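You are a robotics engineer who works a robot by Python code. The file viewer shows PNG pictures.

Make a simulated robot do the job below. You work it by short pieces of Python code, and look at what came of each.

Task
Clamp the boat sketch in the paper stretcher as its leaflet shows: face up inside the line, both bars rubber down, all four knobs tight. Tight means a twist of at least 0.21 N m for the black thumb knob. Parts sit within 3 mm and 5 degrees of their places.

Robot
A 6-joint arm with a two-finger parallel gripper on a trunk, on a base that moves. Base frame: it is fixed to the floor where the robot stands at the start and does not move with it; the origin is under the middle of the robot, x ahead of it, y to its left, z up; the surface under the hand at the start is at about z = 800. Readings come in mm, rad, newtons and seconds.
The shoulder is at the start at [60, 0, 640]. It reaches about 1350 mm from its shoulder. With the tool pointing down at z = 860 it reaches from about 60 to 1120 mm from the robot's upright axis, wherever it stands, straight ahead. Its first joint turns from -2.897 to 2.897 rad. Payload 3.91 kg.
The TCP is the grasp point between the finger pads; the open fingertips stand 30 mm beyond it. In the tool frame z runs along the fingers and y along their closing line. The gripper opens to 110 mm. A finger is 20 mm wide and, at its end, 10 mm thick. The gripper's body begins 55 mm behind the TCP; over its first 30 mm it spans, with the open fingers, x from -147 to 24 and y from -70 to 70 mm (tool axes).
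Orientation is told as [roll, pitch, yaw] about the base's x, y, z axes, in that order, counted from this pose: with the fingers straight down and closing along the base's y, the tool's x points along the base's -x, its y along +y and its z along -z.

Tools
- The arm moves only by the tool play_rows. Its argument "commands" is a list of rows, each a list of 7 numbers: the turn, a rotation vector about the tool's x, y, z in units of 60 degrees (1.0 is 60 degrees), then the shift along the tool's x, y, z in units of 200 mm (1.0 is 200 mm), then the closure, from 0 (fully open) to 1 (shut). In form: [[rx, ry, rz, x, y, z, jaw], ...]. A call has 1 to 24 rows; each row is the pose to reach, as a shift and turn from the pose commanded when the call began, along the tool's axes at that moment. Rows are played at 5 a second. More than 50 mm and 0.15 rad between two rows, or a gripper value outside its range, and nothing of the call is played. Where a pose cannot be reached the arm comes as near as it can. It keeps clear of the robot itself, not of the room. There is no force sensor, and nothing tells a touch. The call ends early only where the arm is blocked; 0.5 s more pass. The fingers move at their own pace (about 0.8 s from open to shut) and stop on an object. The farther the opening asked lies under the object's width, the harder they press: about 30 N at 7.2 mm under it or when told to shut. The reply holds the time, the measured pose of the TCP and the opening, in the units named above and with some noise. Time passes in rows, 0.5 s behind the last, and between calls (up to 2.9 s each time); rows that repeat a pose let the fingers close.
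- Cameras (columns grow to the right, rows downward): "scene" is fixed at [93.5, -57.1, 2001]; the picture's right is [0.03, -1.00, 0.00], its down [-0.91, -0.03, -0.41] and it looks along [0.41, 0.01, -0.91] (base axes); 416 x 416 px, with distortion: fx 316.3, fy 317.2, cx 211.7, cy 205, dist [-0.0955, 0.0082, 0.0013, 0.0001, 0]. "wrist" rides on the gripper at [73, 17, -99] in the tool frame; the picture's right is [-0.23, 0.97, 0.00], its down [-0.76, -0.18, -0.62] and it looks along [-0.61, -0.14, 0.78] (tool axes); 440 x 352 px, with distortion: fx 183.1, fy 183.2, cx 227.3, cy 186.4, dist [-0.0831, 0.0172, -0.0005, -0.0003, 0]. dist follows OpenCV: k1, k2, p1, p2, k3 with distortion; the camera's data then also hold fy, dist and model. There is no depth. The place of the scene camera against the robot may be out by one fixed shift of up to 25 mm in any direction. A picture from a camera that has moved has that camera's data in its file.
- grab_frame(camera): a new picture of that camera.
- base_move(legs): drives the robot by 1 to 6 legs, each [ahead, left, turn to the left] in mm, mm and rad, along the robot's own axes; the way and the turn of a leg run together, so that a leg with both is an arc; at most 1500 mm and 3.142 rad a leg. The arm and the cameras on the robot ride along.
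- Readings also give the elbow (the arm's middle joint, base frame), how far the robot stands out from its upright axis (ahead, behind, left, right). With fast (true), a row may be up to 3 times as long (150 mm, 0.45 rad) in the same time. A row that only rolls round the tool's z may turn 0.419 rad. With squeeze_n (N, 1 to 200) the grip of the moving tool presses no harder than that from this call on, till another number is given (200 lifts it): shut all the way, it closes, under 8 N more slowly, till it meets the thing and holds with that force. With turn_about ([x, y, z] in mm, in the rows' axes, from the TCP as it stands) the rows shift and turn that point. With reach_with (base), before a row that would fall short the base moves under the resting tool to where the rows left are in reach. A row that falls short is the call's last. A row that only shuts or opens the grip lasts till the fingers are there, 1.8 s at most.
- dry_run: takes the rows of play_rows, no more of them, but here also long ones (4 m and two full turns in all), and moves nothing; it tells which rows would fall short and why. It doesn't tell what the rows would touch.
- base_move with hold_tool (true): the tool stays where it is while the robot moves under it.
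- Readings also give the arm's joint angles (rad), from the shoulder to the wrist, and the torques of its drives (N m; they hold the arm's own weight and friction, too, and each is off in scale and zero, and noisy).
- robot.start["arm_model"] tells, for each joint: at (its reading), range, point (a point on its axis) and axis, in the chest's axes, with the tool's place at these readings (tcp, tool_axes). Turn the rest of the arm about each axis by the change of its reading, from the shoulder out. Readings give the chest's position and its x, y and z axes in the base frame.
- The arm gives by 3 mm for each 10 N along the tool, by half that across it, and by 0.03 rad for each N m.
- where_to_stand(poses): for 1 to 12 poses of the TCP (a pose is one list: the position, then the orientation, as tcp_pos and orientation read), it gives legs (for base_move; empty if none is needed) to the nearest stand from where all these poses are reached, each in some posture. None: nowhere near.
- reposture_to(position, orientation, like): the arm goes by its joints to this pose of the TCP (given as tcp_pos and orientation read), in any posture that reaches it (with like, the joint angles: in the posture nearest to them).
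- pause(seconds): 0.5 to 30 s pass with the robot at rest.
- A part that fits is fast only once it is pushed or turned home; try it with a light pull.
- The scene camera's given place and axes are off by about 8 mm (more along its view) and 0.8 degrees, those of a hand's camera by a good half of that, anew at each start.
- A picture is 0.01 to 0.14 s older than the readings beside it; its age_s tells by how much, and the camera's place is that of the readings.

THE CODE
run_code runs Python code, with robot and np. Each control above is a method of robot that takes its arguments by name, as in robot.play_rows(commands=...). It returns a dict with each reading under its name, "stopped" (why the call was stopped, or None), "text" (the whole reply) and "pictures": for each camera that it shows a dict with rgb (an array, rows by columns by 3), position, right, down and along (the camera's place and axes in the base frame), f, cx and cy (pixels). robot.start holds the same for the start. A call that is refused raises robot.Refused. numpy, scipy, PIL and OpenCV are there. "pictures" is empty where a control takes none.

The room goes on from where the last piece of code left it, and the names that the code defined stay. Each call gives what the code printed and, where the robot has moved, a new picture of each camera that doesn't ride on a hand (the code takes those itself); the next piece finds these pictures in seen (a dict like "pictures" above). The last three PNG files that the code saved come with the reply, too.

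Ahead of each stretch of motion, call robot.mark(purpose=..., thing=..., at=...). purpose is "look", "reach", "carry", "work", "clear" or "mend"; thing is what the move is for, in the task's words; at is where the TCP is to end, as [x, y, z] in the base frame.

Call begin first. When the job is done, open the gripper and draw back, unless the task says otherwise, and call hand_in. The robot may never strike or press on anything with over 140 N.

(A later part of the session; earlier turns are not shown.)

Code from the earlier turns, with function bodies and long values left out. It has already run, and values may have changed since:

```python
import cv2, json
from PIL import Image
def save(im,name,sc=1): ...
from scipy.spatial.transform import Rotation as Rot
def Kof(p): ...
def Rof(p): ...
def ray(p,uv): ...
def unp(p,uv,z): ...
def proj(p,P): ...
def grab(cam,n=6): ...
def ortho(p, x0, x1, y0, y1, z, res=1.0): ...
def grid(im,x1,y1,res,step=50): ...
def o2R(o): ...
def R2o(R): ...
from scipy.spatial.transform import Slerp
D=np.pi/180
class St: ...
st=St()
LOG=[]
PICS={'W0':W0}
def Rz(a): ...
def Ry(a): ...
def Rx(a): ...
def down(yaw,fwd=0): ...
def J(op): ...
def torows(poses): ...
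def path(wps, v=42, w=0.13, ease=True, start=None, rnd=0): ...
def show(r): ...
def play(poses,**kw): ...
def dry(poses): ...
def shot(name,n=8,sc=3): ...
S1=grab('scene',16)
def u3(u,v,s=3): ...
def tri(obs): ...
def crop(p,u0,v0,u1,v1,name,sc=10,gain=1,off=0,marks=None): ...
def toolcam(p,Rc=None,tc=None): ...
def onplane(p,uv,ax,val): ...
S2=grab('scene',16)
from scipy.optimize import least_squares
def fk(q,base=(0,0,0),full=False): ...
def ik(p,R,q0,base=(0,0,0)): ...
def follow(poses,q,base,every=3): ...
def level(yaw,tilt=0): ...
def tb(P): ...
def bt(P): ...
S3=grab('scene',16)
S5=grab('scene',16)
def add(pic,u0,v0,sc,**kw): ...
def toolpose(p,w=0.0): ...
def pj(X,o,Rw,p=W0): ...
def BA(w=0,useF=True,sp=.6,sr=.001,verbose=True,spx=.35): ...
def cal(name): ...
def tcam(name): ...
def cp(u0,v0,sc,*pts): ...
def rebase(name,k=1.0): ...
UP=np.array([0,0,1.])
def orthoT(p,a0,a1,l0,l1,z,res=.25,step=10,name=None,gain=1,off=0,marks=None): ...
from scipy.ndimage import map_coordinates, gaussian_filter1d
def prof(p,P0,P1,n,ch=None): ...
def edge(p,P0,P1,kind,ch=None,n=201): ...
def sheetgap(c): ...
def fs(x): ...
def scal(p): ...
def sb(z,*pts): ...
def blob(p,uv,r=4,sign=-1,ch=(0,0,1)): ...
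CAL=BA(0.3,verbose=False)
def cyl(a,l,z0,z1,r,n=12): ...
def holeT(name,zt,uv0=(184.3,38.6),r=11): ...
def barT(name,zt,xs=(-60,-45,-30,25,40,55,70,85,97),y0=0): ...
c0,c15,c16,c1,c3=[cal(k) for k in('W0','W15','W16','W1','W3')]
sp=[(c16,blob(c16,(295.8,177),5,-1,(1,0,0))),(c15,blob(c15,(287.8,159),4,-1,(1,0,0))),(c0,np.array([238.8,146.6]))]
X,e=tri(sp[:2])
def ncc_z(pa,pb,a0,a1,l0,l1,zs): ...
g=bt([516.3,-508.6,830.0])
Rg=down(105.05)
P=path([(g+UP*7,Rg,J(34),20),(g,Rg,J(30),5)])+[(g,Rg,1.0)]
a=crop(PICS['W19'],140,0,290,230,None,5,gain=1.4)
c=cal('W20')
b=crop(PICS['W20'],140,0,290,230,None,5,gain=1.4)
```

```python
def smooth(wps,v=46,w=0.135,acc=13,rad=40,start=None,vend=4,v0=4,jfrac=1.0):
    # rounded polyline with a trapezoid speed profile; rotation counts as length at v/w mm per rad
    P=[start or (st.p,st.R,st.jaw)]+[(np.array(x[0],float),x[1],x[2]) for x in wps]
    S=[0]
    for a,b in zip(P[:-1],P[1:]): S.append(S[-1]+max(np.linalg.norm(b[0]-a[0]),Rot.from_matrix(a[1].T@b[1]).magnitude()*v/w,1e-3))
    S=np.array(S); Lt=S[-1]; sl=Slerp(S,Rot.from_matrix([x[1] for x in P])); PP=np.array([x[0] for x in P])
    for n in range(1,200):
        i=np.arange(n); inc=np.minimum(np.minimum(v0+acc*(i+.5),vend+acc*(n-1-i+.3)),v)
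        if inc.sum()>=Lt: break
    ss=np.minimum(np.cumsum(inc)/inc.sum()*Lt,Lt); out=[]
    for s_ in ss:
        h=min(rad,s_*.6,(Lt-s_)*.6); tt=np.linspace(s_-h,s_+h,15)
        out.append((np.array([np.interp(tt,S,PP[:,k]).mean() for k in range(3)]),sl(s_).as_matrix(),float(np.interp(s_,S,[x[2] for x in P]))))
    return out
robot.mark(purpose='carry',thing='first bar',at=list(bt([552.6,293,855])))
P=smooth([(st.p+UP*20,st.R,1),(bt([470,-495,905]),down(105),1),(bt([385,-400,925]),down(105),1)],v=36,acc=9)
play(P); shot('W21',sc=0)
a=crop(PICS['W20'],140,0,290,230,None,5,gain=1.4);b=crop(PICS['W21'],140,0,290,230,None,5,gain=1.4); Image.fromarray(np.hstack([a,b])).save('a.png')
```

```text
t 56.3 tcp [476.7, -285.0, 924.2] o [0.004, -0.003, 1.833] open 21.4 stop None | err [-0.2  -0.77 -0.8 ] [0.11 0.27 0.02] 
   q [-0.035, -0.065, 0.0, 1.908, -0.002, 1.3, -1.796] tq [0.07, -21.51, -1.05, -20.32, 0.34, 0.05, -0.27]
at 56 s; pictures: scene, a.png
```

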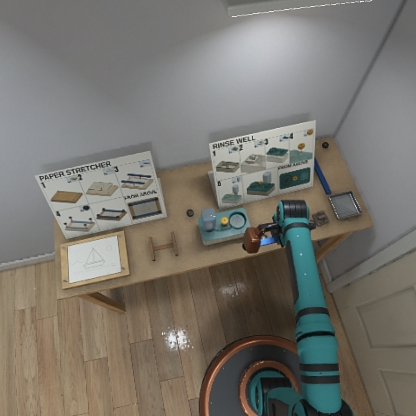

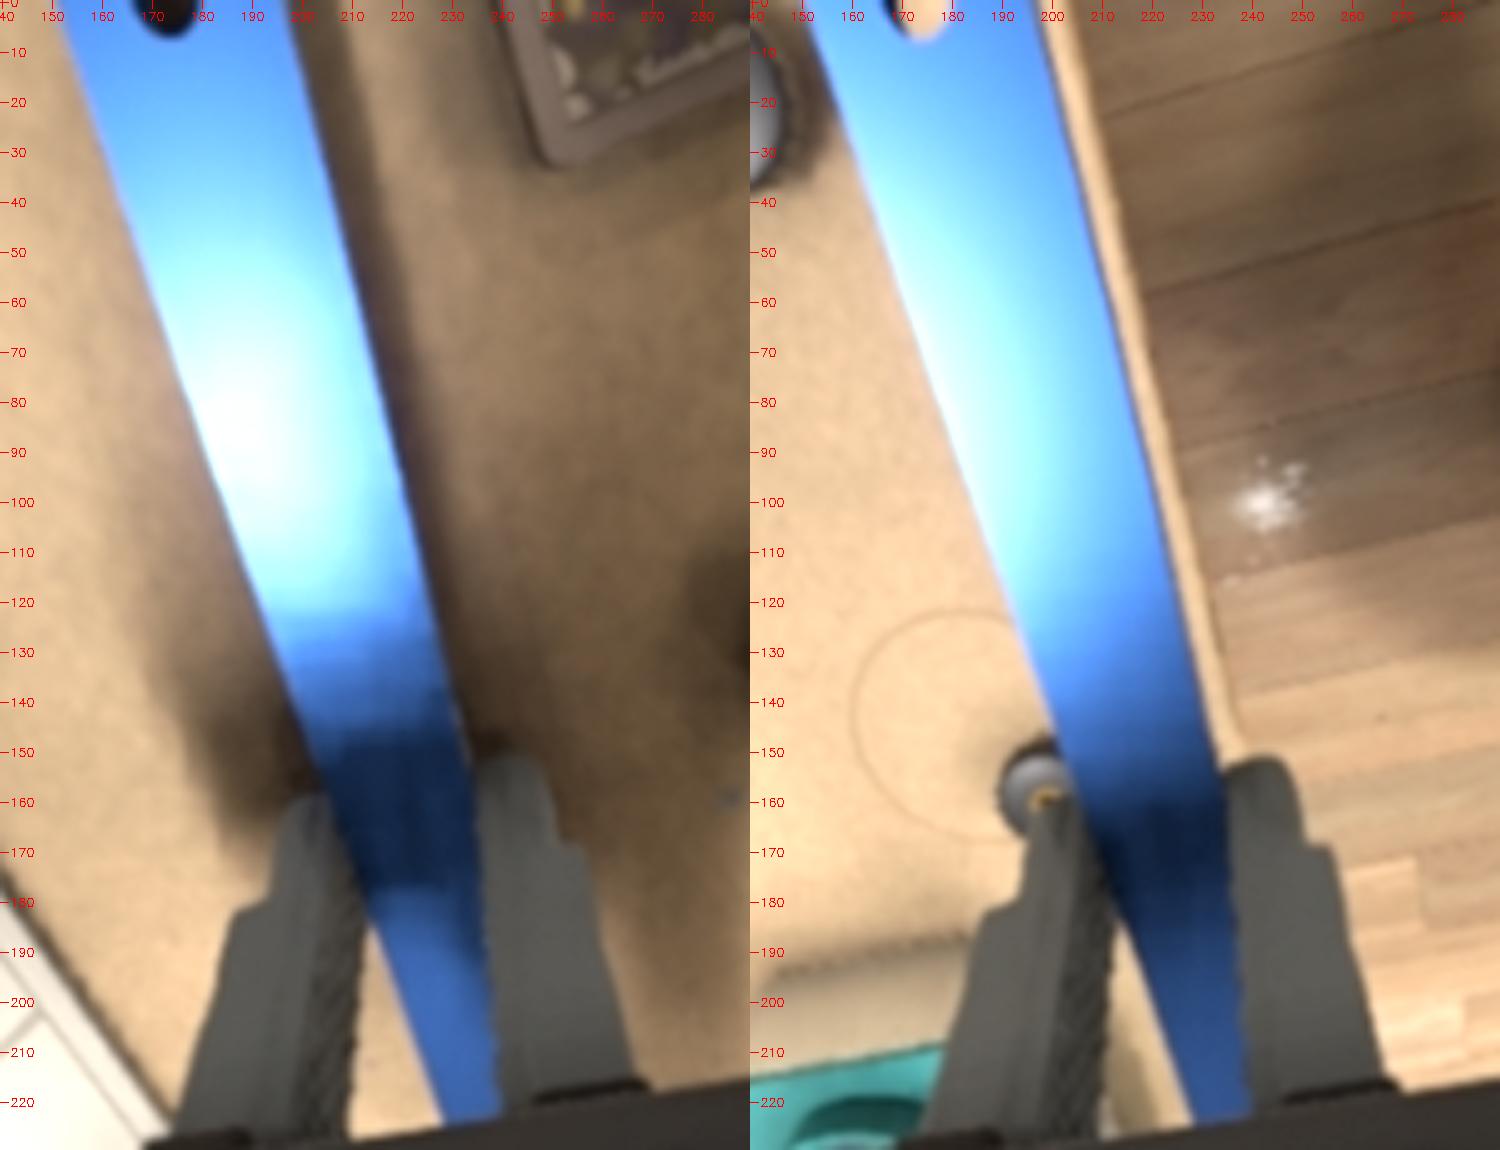

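```python
P=smooth([(bt([392,10,925]),down(105.5),1),(bt([540,275,905]),down(106),1),(bt([551.8,292.6,879]),down(106.1),1)],v=42,acc=10,vend=2)
print(len(P)); play(P); shot('W22',sc=0); c=cal('W22'); print(tb(c['T']),R2o(c['RT'])/D)
crop(PICS['W22'],120,0,440,230,'a.png',5,gain=1.2)
def holeT(name,zt,c0):
    T=tcam(name); c0=np.array([c0[0],c0[1],zt]); g=((T['rgb']/255.)**2.2)@np.array([-1.,0,1])
    for it in range(3):
        pts=[]
        for t in np.linspace(0,2*np.pi,48,endpoint=False):
            rr=np.linspace(2.2,5.2,61); P=c0+np.outer(rr,[np.cos(t),np.sin(t),0]); uv=pj(P,T['position'],Rof(T),T)
            if uv[:,1].min()<0: continue
            v=map_coordinates(g,[uv[:,1],uv[:,0]],order=3,mode='nearest'); half=(v[-8:].mean()+max(v[:5].min(),0))/2
            i=np.where(v<half)[0]; i=i[-1] if len(i) else 0; pts.append(P[min(i,60)])
        pts=np.array(pts)[:,:2]; s=least_squares(lambda x:np.linalg.norm(pts-x[:2],axis=1)-3.7,c0[:2],loss='soft_l1',f_scale=.1); c0[:2]=s.x[:2]
    return c0,len(pts),s.fun.std()
for nm in('W19','W21','W22'):
    B=barT(nm,18,xs=(-75,-60,-45,25,40,55,70,85,97)); print(nm,holeT(nm,18,(106,-.7)),'\n',B[:,1],'\n',B[:,2],'\n',B[:,2]-B[:,1])
```

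```text
22
t 61.7 tcp [455.3, 429.4, 876.4] o [0.003, -0.001, 1.847] open 21.4 stop None | err [ 0.27  1.57 -2.6 ] [ 0.01  0.18 -0.27] 
   q [-0.946, 0.552, 0.0, 1.162, 0.003, 1.424, -0.901] tq [0.63, -56.59, -1.71, -21.01, 0.19, -0.06, -0.26]
[552.91 293.87 877.83] [  0.22  -0.14 105.87]
W19 (array([106.91,  -0.28,  18.  ]), 19, np.float64(0.015361974193292667)) 
 [-13.4  -11.75 -11.7  -11.05 -11.35 -11.45 -11.45 -11.4  -11.35] 
 [11.45 12.05 10.7  10.6  10.4  10.7  10.75 10.7  10.75] 
 [24.85 23.8  22.4  21.65 21.75 22.15 22.2  22.1  22.1 ]
W21 (array([106.76,  -0.28,  18.  ]), 19, np.float64(0.019722096860228525)) 
 [-13.9  -11.7  -11.75 -11.45 -11.5  -11.4  -11.3  -11.4  -11.3 ] 
 [ 8.    8.65 11.65 11.25 10.95 10.8  10.75 10.8  10.9 ] 
 [21.9  20.35 23.4  22.7  22.45 22.2  22.05 22.2  22.2 ]
W22 (array([106.82,  -0.32,  18.  ]), 19, np.float64(0.0737908310003356)) 
 [-13.7  -11.35 -11.2  -11.45 -11.5  -11.5  -11.35 -11.35 -11.45] 
 [12.1  10.05 10.55 11.6  11.45 11.45 11.45 11.25 11.  ] 
 [25.8  21.4  21.75 23.05 22.95 22.95 22.8  22.6  22.45]
at 62 s; pictures: scene, a.png
```

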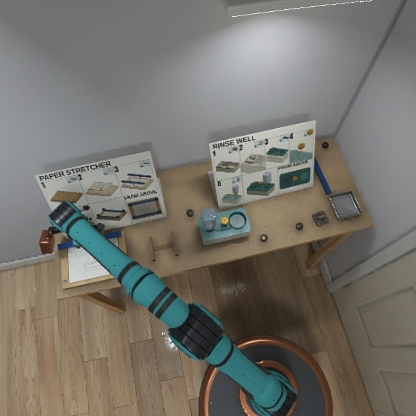

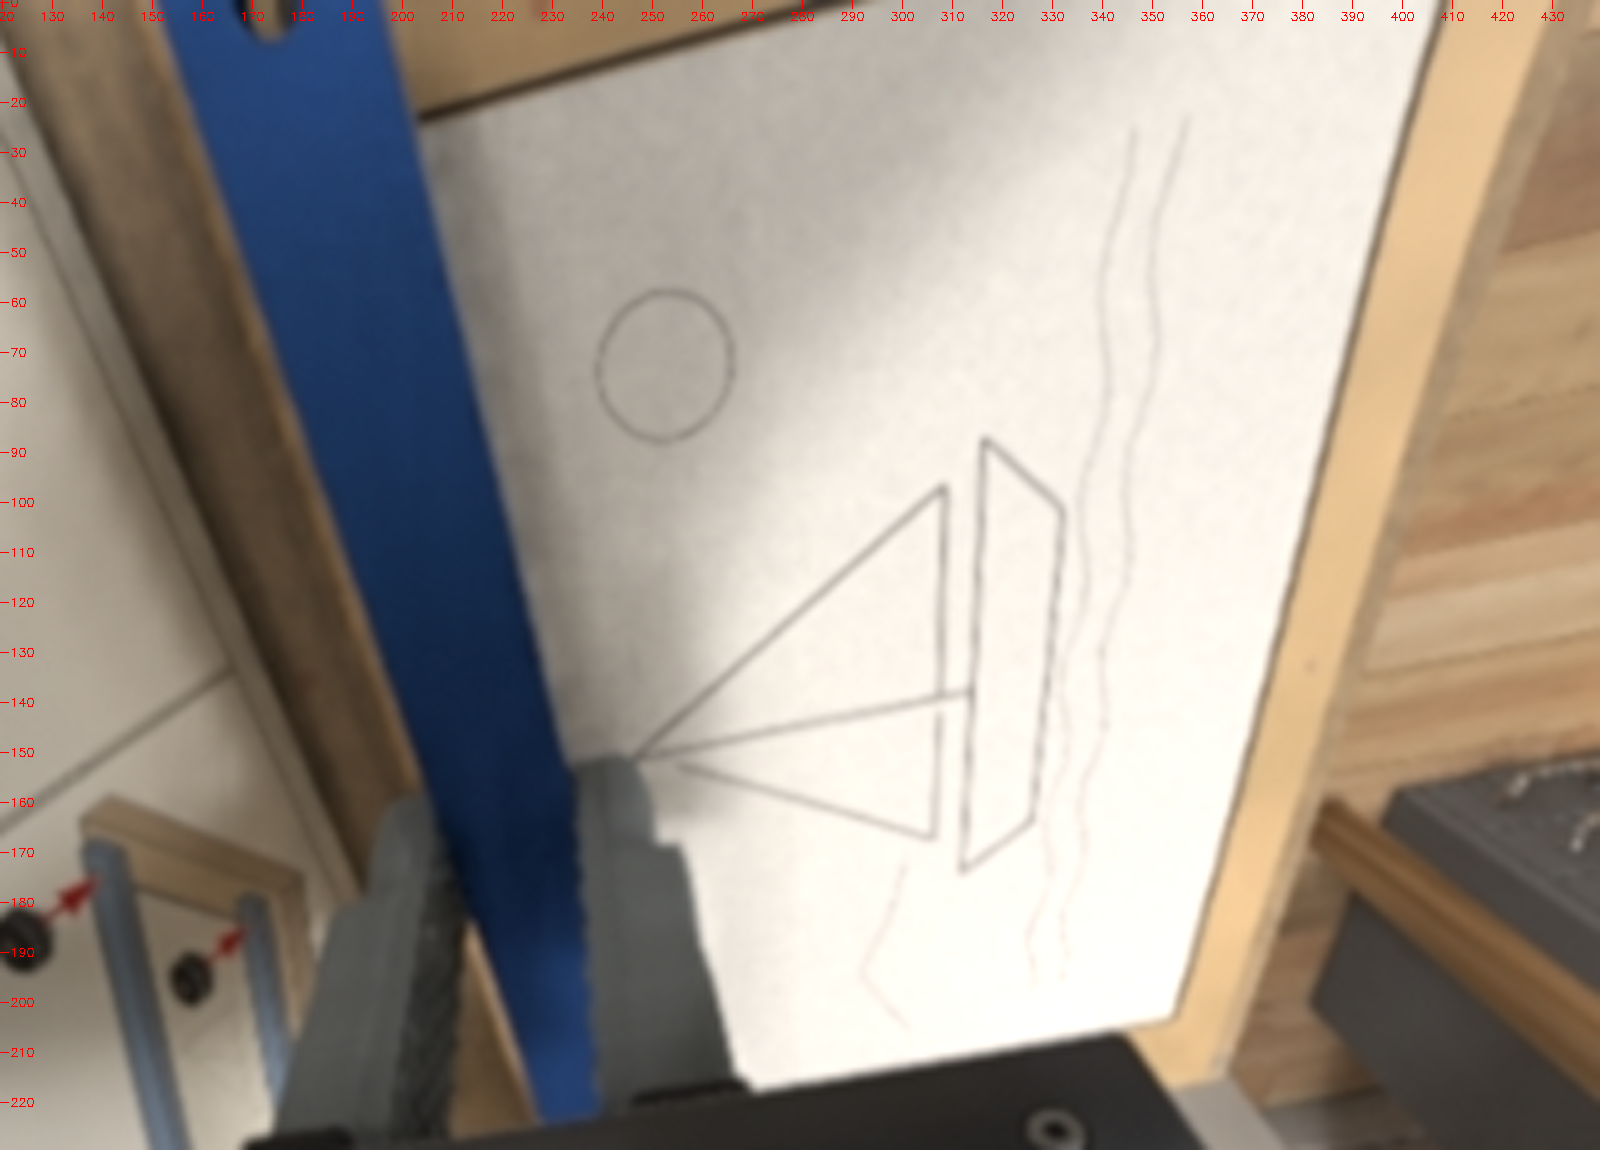

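```python
ZS=825.4
REF=cal('W17')
def hp(p,a,l,z,h=10,res=.33):
    A,Lq=np.meshgrid(a+np.arange(-h,h+.01,res),l+np.arange(-h,h+.01,res),indexing='ij'); uv=pj(bt(np.c_[A.ravel(),Lq.ravel(),np.full(A.size,z)]),p['position'],Rof(p),p)
    if uv[:,0].min()<0 or uv[:,1].min()<0 or uv[:,0].max()>439 or uv[:,1].max()>351: return None
    g=map_coordinates(np.log(p['rgb'].astype(float).mean(2)+3),[uv[:,1],uv[:,0]],order=3).reshape(A.shape)
    return (cv2.GaussianBlur(g,(0,0),1.5)-cv2.GaussianBlur(g,(0,0),5)).astype(np.float32)
def setpose(c,T,R):
    q=dict(c); q['T']=T; q['RT']=R; q['position']=T+R@CAL['tc']; q['right'],q['down'],q['along']=(R@CAL['Rc']).T; return q
def register(c,ref,pts,verbose=True,thr=.75):
    X=[];U=[];info=[]
    for a,l,z in pts:
        A=hp(ref,a,l,z,7); B=hp(c,a,l,z,10)
        if A is None or B is None: continue
        m=cv2.matchTemplate(B,A,cv2.TM_CCOEFF_NORMED); i,j=np.unravel_index(m.argmax(),m.shape)
        if m.max()<thr or i in(0,m.shape[0]-1) or j in(0,m.shape[1]-1): continue
        di=.5*(m[i-1,j]-m[i+1,j])/(m[i-1,j]-2*m[i,j]+m[i+1,j]); dj=.5*(m[i,j-1]-m[i,j+1])/(m[i,j-1]-2*m[i,j]+m[i,j+1])
        d=np.array([(i+di)*.33-3,(j+dj)*.33-3]); X.append(bt([a,l,z])); U.append(pj(bt([a+d[0],l+d[1],z]),c['position'],Rof(c),c)[0]); info.append((a,l,d,m.max()))
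    X=np.array(X);U=np.array(U)
    def mk(x): return setpose(c,c['T']+x[:3],Rot.from_rotvec(x[3:]/1000).as_matrix()@c['RT'])
    def f(x):
        q=mk(x); return np.r_[(pj(X,q['position'],Rof(q),q)-U).ravel()/.15,x[:3]/1.0,x[3:]/1.5]
    s=least_squares(f,np.zeros(6),loss='soft_l1')
    if verbose: print('reg n',len(X),'corr',tb(s.x[:3]),tb(s.x[3:]),'rms px %.2f'%(np.sqrt((s.fun[:-6]**2).mean())*.15))
    return mk(s.x)
orthoT(REF,390,600,150,400,ZS,.2,20,'a.png')
sFR=tb(unp(REF,[(190.4,36.6)],845))[0]; print('stud top',sFR)
ls=np.arange(205,285,10.); e=np.array([edge(REF,[560,l,825],[567,l,825],'dark')[0] for l in ls]); print('far line',np.polyfit(ls-200,e,1)*[1/D,1])
ls=np.arange(205,385,10.); e=np.array([edge(REF,[407,l,825],[415,l,825],'dark')[0] for l in ls]); print('near line',np.polyfit(ls-200,e,1)*[1/D,1])
As=np.arange(420,560,10.); e=np.array([edge(REF,[a,193,825],[a,200,825],'dark')[1] for a in As]); print('right line',np.polyfit(As-560,e,1)*[1/D,1])
ls=np.arange(180,290,10.); e=np.array([edge(REF,[573,l,825],[581,l,825],'down')[0] for l in ls]); print('far edge',np.polyfit(ls-200,e,1)*[1/D,1])
ls=np.arange(205,385,10.); e=np.array([edge(REF,[392,l,825],[401,l,825],'up',(1,0,0))[0] for l in ls]); print('near edge',np.polyfit(ls-200,e,1)*[1/D,1])
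for k in('W10','W14','W13'):
    c=cal(k); ls=np.arange(205,325,10.); e=np.array([edge(c,[560,l,825],[567,l,825],'dark')[0] for l in ls]); print(k,'far line',np.polyfit(ls-200,e,1)*[1/D,1])
```

```text
stud top [552.88 187.23 845.  ]
far line [ -0.55 562.07]
near line [ -0.78 409.83]
right line [  0.67 197.96]
far edge [ -0.7 576. ]
near edge [ -0.61 396.01]
W10 far line [ -0.75 563.34]
W14 far line [ -0.56 563.89]
W13 far line [ -0.61 563.08]
at 62 s; pictures: a.png
```

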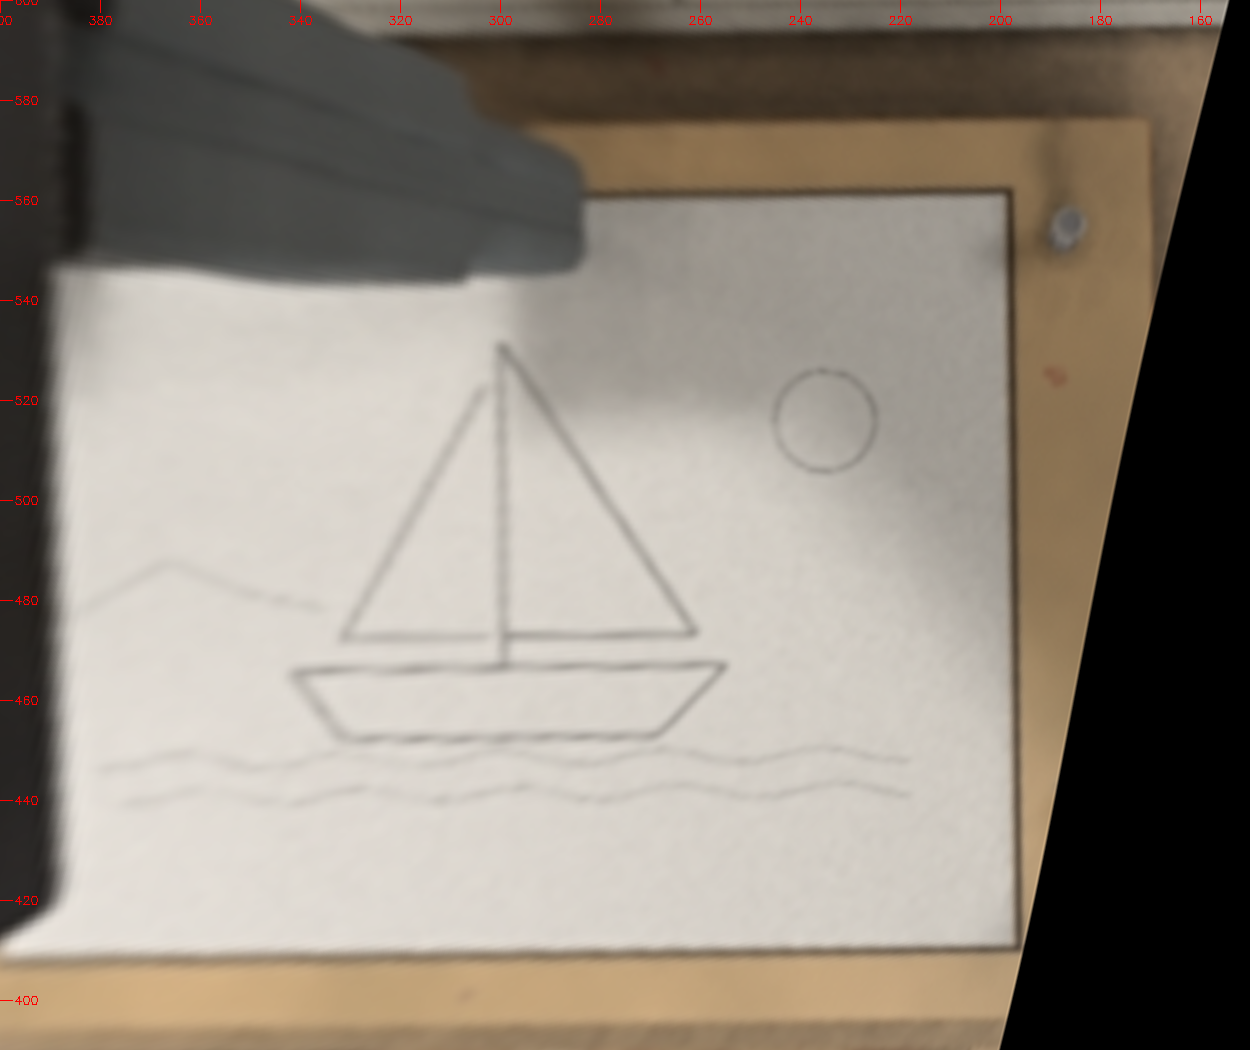

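```python
SP=[(a,l,ZS) for a,l in [(531,299.5),(473,261),(467,255),(452.5,269),(452,332),(465.5,341),(472.5,331),(470,299.5),(526,235),(506,235),(516,225),(516,245),(509,228),(523,242),(523,228),(509,242),(446,219),(447,235),(487,366),(442,378),(478,336),(410,198),(562,198),(525,189),(401,307),(443,280),(444,345)]]
yb=.65*D; eb_a=np.array([np.cos(yb),np.sin(yb)]); eb_l=np.array([-np.sin(yb),np.cos(yb)])
STUD=dict(FR=np.array([552.9,187.2])); STUD['FL']=STUD['FR']+226*eb_l; STUD['NR']=STUD['FR']-133.6*eb_a; STUD['NL']=STUD['NR']+226*eb_l
def holes(c,hx,hy,ang=0,zb=29.5):
    H=np.array([[hx,hy,zb],[hx-226,hy-226*ang,zb]]); return tb(c['T']+H@c['RT'].T)
c=register(cal('W22'),REF,SP); H=holes(c,106.8,-.3)
print(tb(c['T']),R2o(c['RT'])/D,'\n',H,'\n',H[:,:2]-[STUD['FR'],STUD['FL']])
m=proj(c,cyl(*STUD['FR'],844.9,845,2.7))
crop(c,140,0,210,40,'a.png',16,gain=2,marks=m);
```

```text
reg n 22 corr [-0.75  0.95 -0.57] [ 0.17  0.02 -1.19] rms px 0.18
[552.17 294.82 877.26] [  0.22  -0.15 105.81] 
 [[553.3  188.1  847.49]
 [551.3  414.09 848.06]] 
 [[0.4  0.9 ]
 [0.96 0.9 ]]
at 62 s; pictures: a.png
```

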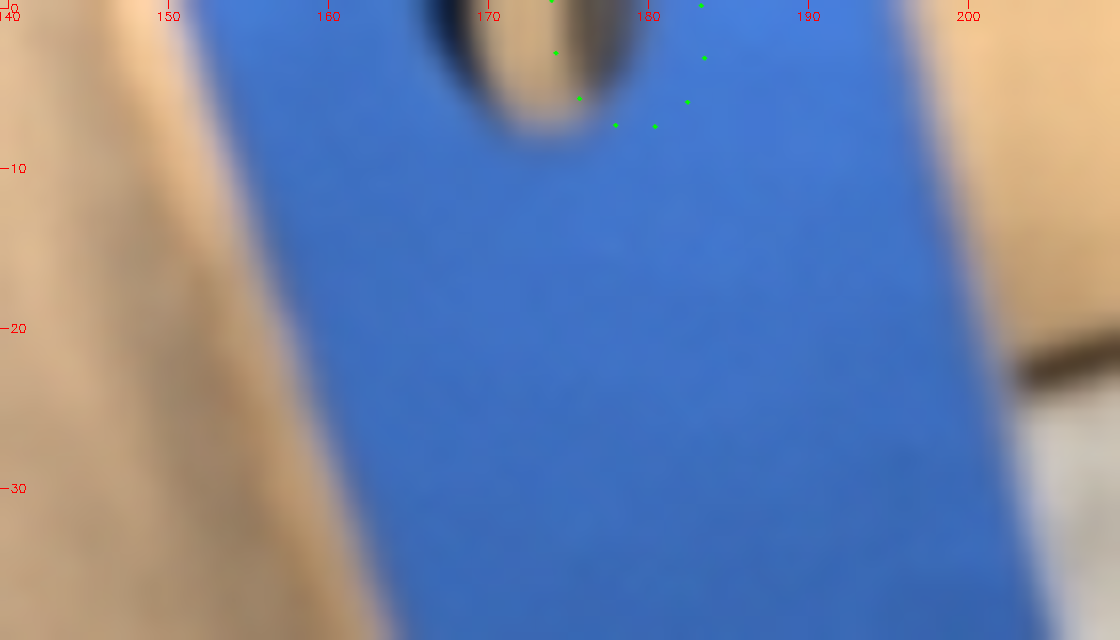

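```python
def nudge(da,dl,dz,dyaw=0,jaw=None,v=3):
    p=st.p+bt([da,dl,dz]); R=Rz(dyaw*D)@st.R
    return play(path([(p,R,st.jaw if jaw is None else jaw)],v=v,ease=False))
def barcheck(name,ks,hx,hy,show=True,**kw):
    shot(name,sc=0); c=register(cal(name),REF,SP,**kw); H=holes(c,hx,hy)
    print(tb(c['T']),R2o(c['RT'])/D,'bottom z',H[:,2],'hole-stud',(H[:,:2]-[STUD[k] for k in ks]).ravel())
    return c
nudge(-.65,-.9,-1.2,.14)
c=barcheck('W23',('FR','FL'),106.8,-.3)
crop(c,140,0,210,40,'a.png',16,gain=2,marks=proj(c,cyl(*STUD['FR'],844.9,845,2.7)));
```

```text
t 62.3 tcp [453.3, 427.7, 877.8] o [0.003, -0.002, 1.855] open 21.4 stop None | err [-1.34  0.9   0.  ] [0.06 0.2  0.04] 
   q [-0.946, 0.548, 0.0, 1.169, 0.003, 1.422, -0.908] tq [0.23, -55.49, -0.43, -22.22, 0.26, -0.25, -0.16]
reg n 22 corr [ 0.42 -0.1   0.15] [ 0.56 -0.43 -4.4 ] rms px 0.14
[550.82 293.06 877.15] [  0.29  -0.11 106.12] bottom z [847.46 847.87] hole-stud [-0.4  -0.87 -1.07 -0.88]
at 62 s; pictures: scene, a.png
```

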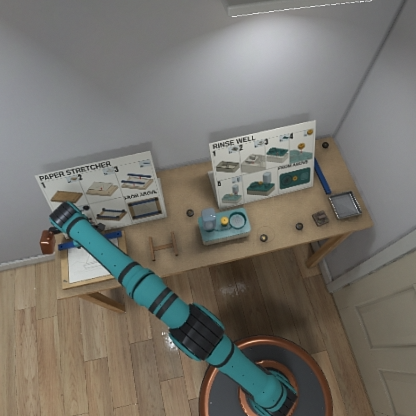

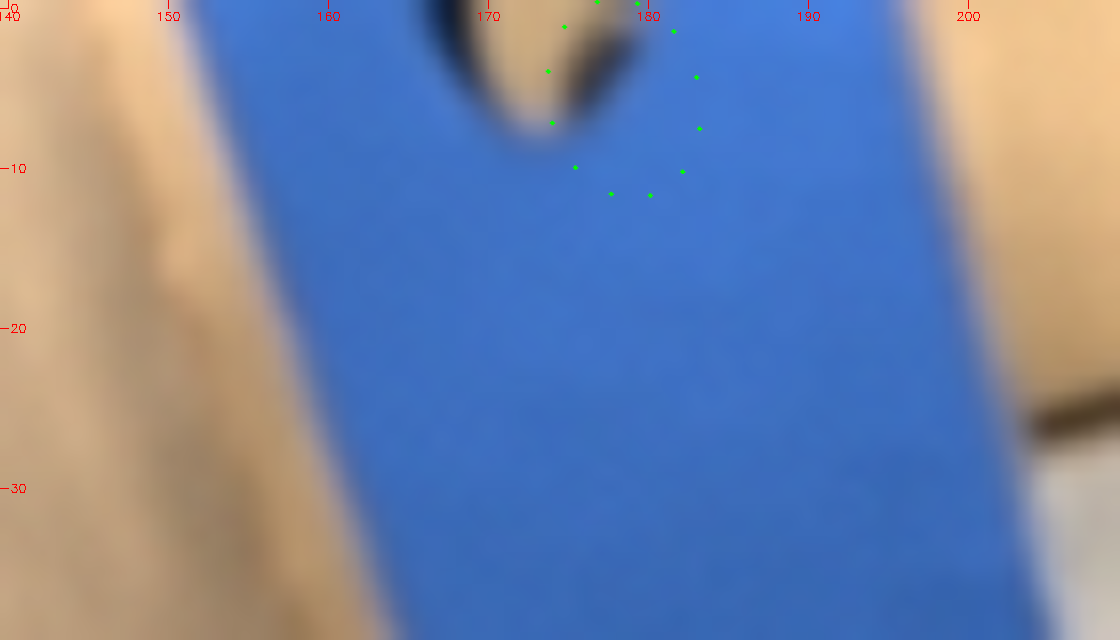

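```python
nudge(.4,.5,-1.8,-.07)
c=barcheck('W24',('FR','FL'),106.8,-.3)
crop(c,140,0,210,40,'a.png',16,gain=2,marks=proj(c,cyl(*STUD['FR'],844.9,845,2.7)));
```

```text
t 62.8 tcp [454.8, 426.6, 877.0] o [0.006, 0.001, 1.858] open 21.4 stop None | err [-0.1  -0.78  1.  ] [-0.15  0.31  0.29] 
   q [-0.946, 0.55, 0.0, 1.169, 0.003, 1.421, -0.909] tq [0.09, -55.56, -1.18, -22.5, 0.19, -0.25, -0.17]
reg n 23 corr [-0.86  0.97 -0.03] [ 2.37 -0.56 -0.17] rms px 0.13
[550.74 293.43 875.93] [  0.29  -0.12 106.33] bottom z [846.2  846.68] hole-stud [-0.1  -0.49 -1.59 -0.51]
at 63 s; pictures: scene, a.png
```

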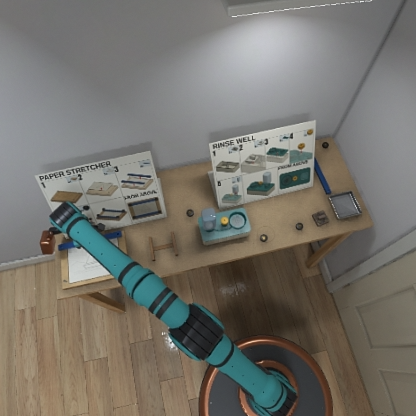

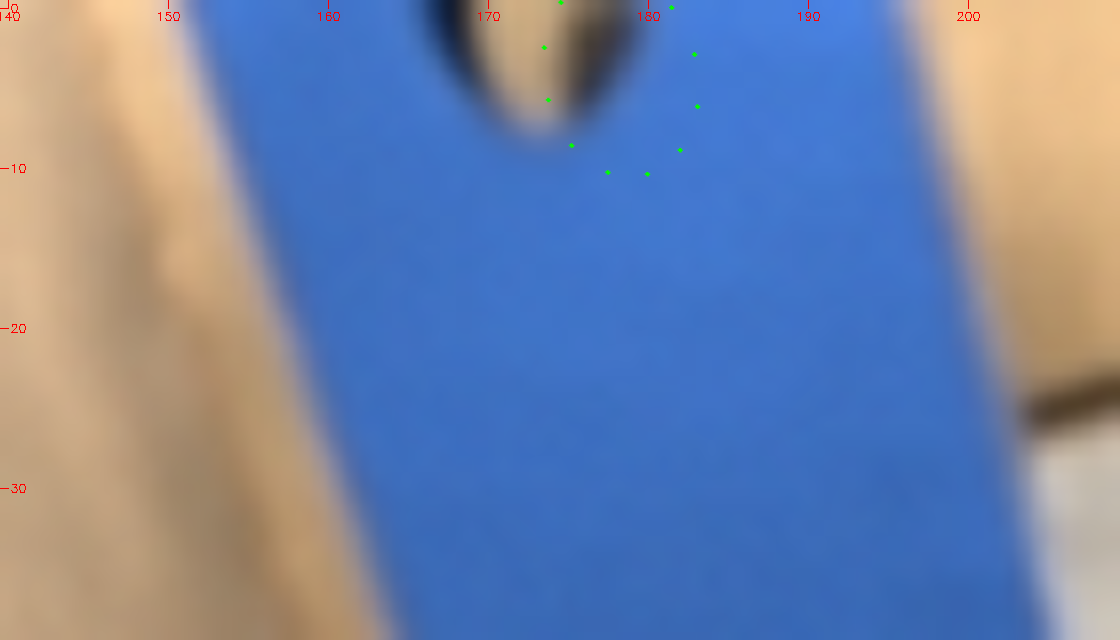

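```python
nudge(.5,.3,-1.2,-.42)
c=barcheck('W25',('FR','FL'),106.8,-.3)
crop(c,140,0,210,40,'a.png',16,gain=2,marks=proj(c,cyl(*STUD['FR'],844.9,845,2.7)));
```

```text
t 63.4 tcp [454.6, 428.3, 874.9] o [-0.002, 0.002, 1.85] open 21.4 stop None | err [-0.7  0.5  0.1] [-0.08 -0.14  0.25] 
   q [-0.948, 0.55, 0.0, 1.173, -0.003, 1.415, -0.899] tq [0.38, -56.16, -1.23, -22.41, 0.36, -0.04, -0.32]
reg n 23 corr [-0.19 -0.09 -0.27] [0.18 0.58 0.39] rms px 0.16
[551.59 293.57 874.31] [ -0.05   0.07 106.01] bottom z [844.94 844.66] hole-stud [ 0.34 -0.46  0.1  -0.46]
at 63 s; pictures: scene, a.png
```

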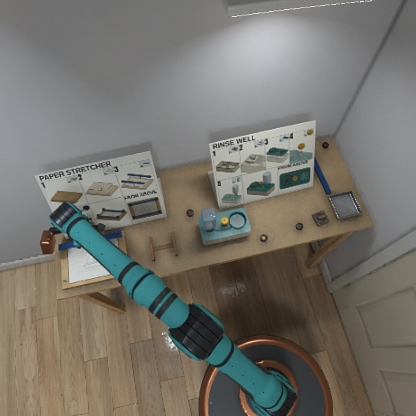

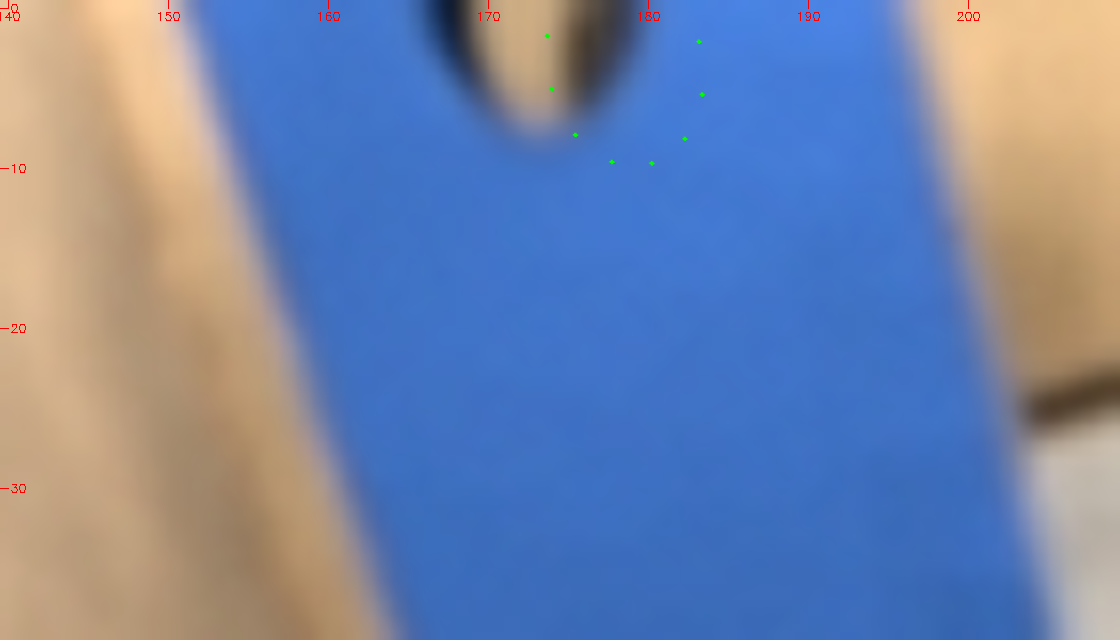

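```python
nudge(-.15,.3,-5,0,v=2)
c=barcheck('W26',('FR','FL'),106.8,-.3)
print(holeT('W26',18,(106,-.7)))
a=crop(PICS['W25'],140,0,290,230,None,5,gain=1.4);b=crop(PICS['W26'],140,0,290,230,None,5,gain=1.4); Image.fromarray(np.hstack([a,b])).save('a.png')
```

```text
t 64.4 tcp [454.9, 427.8, 869.6] o [-0.002, 0.002, 1.849] open 21.4 stop None | err [-0.18 -0.25 -0.2 ] [-0.08 -0.14  0.19] 
   q [-0.948, 0.55, 0.0, 1.18, -0.003, 1.405, -0.897] tq [0.47, -56.83, -1.08, -21.73, 0.32, -0.3, -0.32]
reg n 21 corr [-0.67 -0.03 -0.32] [ 0.12  0.12 -1.04] rms px 0.14
[551.37 294.34 868.81] [ -0.11   0.09 105.87] bottom z [839.47 839.13] hole-stud [-0.11  0.3   0.22  0.31]
(array([106.89,  -0.3 ,  18.  ]), 19, np.float64(0.05654343917793046))
at 64 s; pictures: scene, a.png
```

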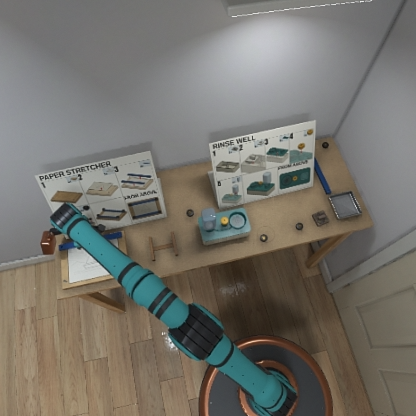

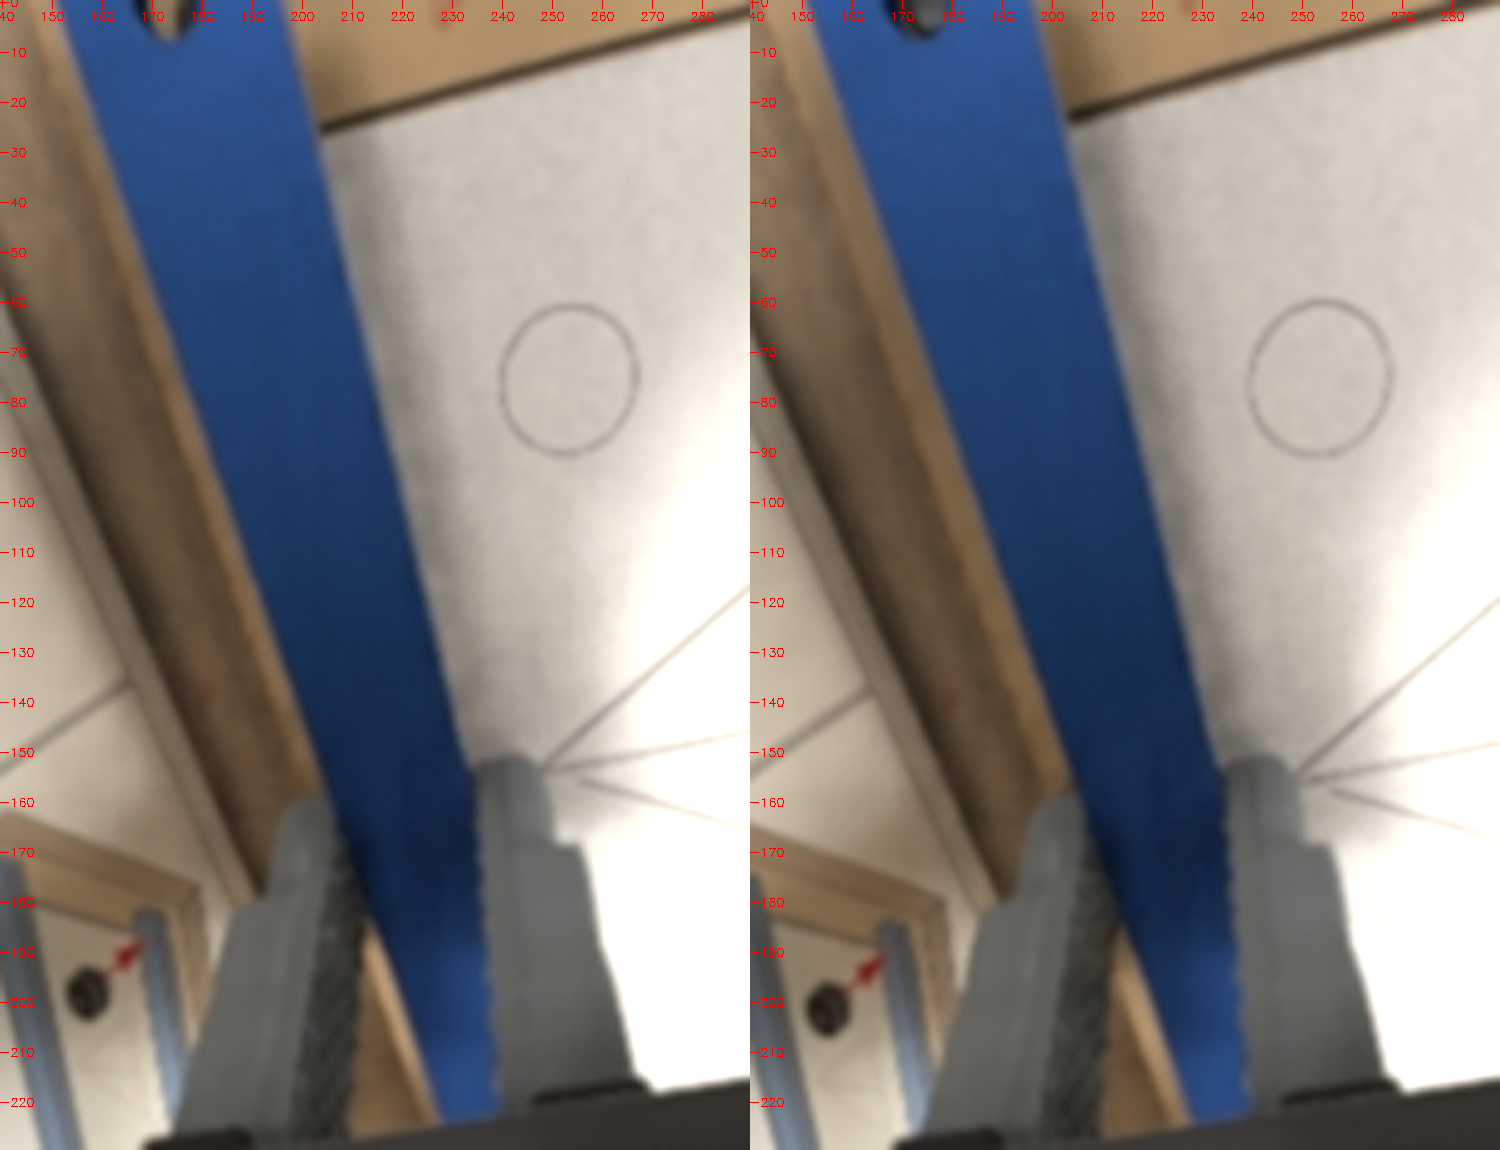

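```python
p0=st.p+bt([0,-.2,-12.0])
play(path([(p0,st.R,1)],v=4)+[(p0,st.R,J(32))])
c=barcheck('W27',('FR','FL'),106.8,-.3)
robot.mark(purpose='clear',thing='first bar',at=list(bt([500,290,925])))
play(smooth([(st.p+UP*25,st.R,J(32)),(bt([500,290,925]),st.R,J(36))],v=36)); shot('W28'); c=register(cal('W28'),REF,SP)
S28=scal(grab('scene',12))
orthoT(c,380,600,150,450,837,.2,20,'b.png');
```

```text
t 65.8 tcp [453.7, 428.6, 857.1] o [-0.002, 0.004, 1.849] open 32.5 stop None | err [-1.43  0.74 -0.7 ] [-0.19 -0.17  0.19] 
   q [-0.949, 0.55, 0.0, 1.201, -0.003, 1.384, -0.897] tq [0.09, -53.99, -1.32, -21.35, 0.31, -0.07, -0.26]
reg n 21 corr [-0.37  0.21 -0.62] [ 1.64  0.49 -1.17] rms px 0.13
[550.07 293.9  857.06] [ -0.02   0.13 105.84] bottom z [827.8  827.28] hole-stud [-1.52 -0.16 -1.08 -0.15]
t 67.6 tcp [405.8, 410.9, 924.5] o [-0.002, 0.0, 1.849] open 35.4 stop None | err [ 0.04 -0.76 -0.5 ] [ 0.03 -0.11  0.19] 
   q [-0.983, 0.463, 0.0, 1.22, -0.002, 1.454, -0.864] tq [-0.08, -50.43, -0.53, -21.39, 0.27, -0.05, -0.23]
reg n 18 corr [-1.29  0.49 -0.07] [ 0.23 -0.01 -0.42] rms px 0.13
at 68 s; pictures: scene, W28.png, b.png
```

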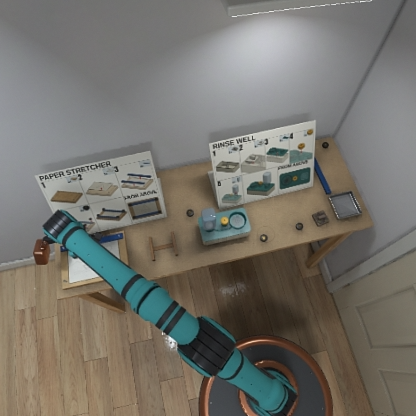

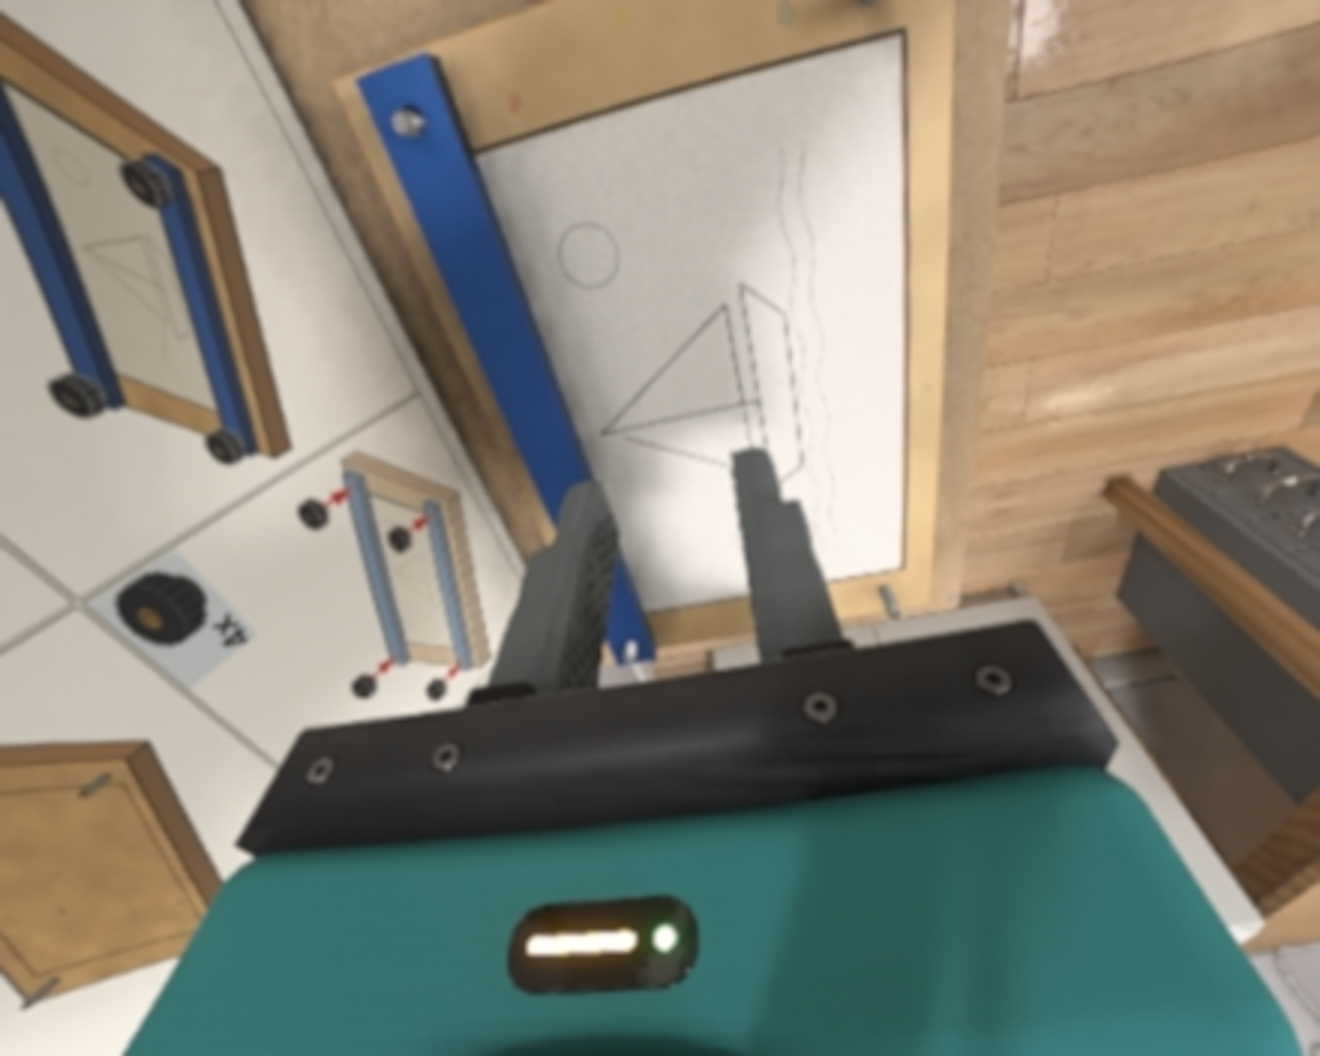

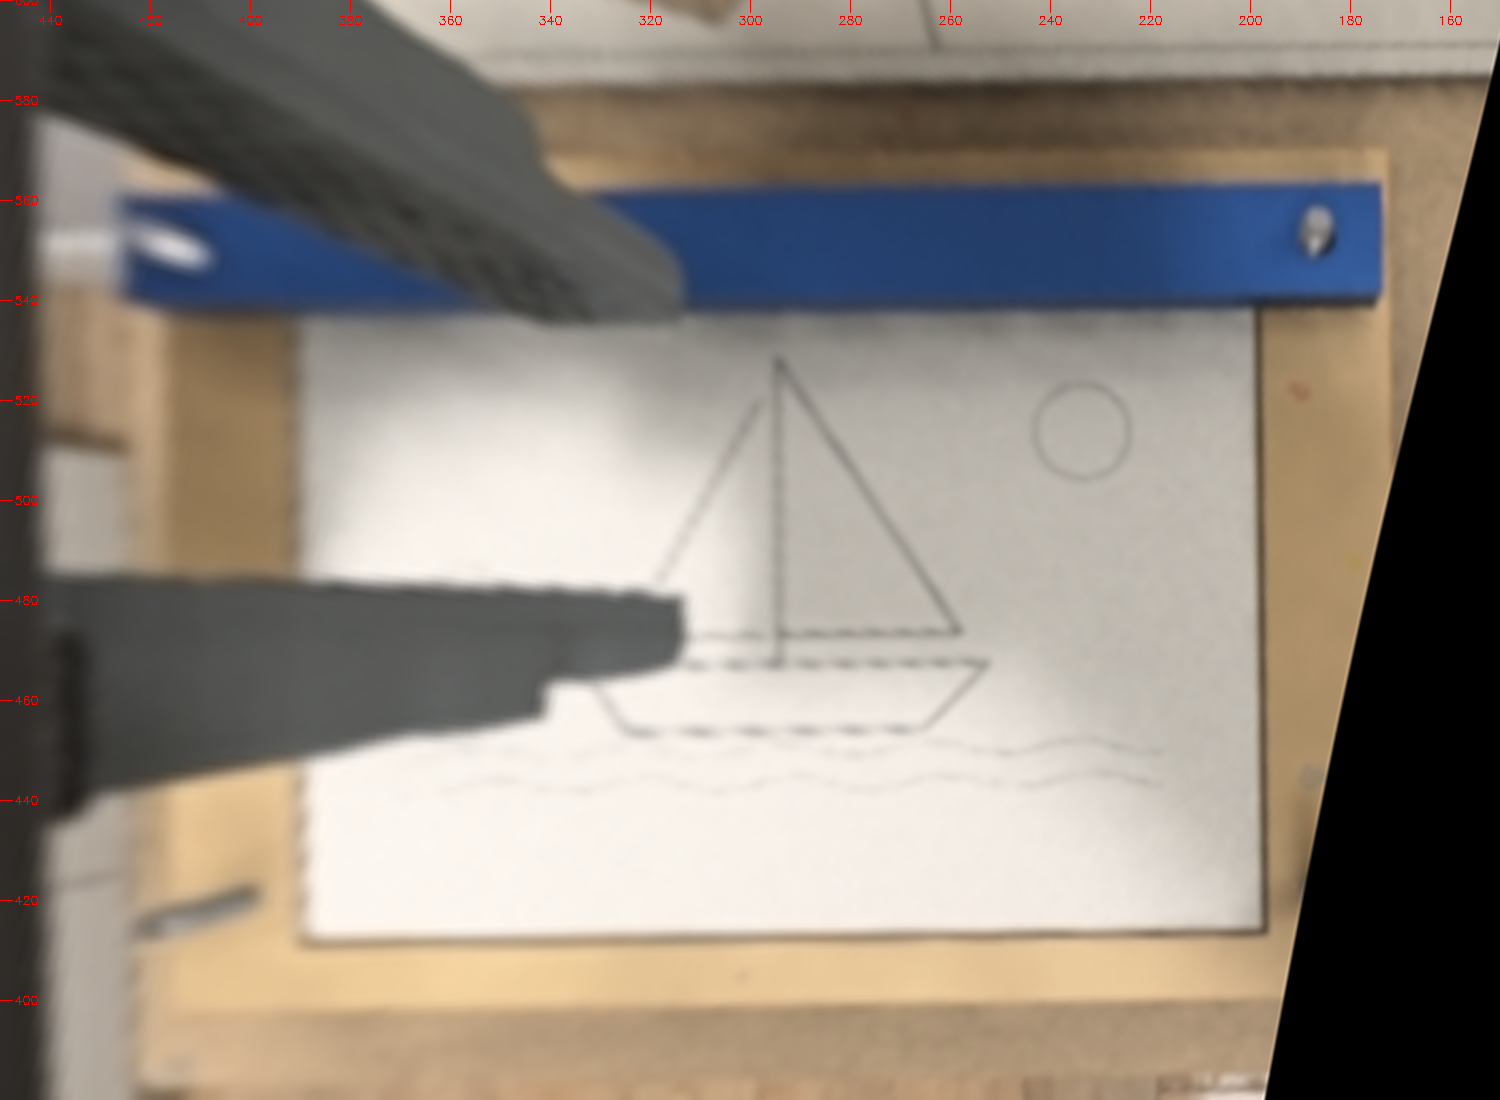

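```python
def toolview(S,name,ax,val,rng,res=.4):
    c=cal(name); S=scal(S); (u0,u1),(v0,v1)=rng; U,V=np.meshgrid(np.arange(u0,u1,res),np.arange(v0,v1,res))
    Pt=np.zeros((U.size,3)); o=[i for i in range(3) if i!=ax]; Pt[:,o[0]]=U.ravel(); Pt[:,o[1]]=V.ravel(); Pt[:,ax]=val
    uv=pj(c['T']+Pt@c['RT'].T,S['position'],Rof(S),S).astype(np.float32)
    im=np.ascontiguousarray(cv2.remap(S['rgb'],uv[:,0].reshape(U.shape),uv[:,1].reshape(U.shape),cv2.INTER_CUBIC))
    im=(im.astype(float)*1.3).clip(0,255).astype(np.uint8)
    for u in range(int(u0//20*20),int(u1),20):
        x=int((u-u0)/res); cv2.line(im,(x,0),(x,8),(255,0,0)); cv2.putText(im,str(u),(x-12,20),0,.35,(255,0,0))
    for v in range(int(v0//20*20),int(v1),20):
        y=int((v-v0)/res); cv2.line(im,(0,y),(8,y),(255,0,0)); cv2.putText(im,str(v),(10,y+4),0,.35,(255,0,0))
    print(name,'view dir in tool',c['RT'].T@(c['T']-S['position'])/np.linalg.norm(c['T']-S['position']))
    return im
Image.fromarray(toolview(S5,'W5',1,0,((-200,160),(-280,50)),.3)).save('a.png')
ims=[toolview(S,n,2,-110,((-200,140),(-120,120)),.45) for S,n in((S3,'W3'),(S2,'W2'),(S1,'W1'),(S28,'W28'))]
Image.fromarray(np.vstack([np.hstack(ims[:2]),np.hstack(ims[2:])])).save('b.png')
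T=tcam('W2'); print('rail',onplane(T,[u3(302,732),u3(1035,620)],2,-55),onplane(T,[u3(238,847),u3(1115,745)],0,22),'teal',onplane(T,[u3(230,880),u3(125,1050),u3(1135,790),u3(1300,1040)],0,26))
```

```text
W5 view dir in tool [-0.08  0.96  0.28]
W3 view dir in tool [ 0.29 -0.03  0.96]
W2 view dir in tool [0.1  0.2  0.97]
W1 view dir in tool [-0.2  -0.04  0.98]
W28 view dir in tool [-0.31 -0.35  0.89]
rail [[ 18.58 -59.35 -55.  ]
 [ 19.11  56.86 -55.  ]] [[ 22.   -54.39 -76.38]
 [ 22.    54.81 -76.13]] teal [[  26.    -47.47  -82.54]
 [  26.    -48.27  -98.44]
 [  26.     51.73  -82.87]
 [  26.     51.67 -100.92]]
at 68 s; pictures: a.png, b.png
```

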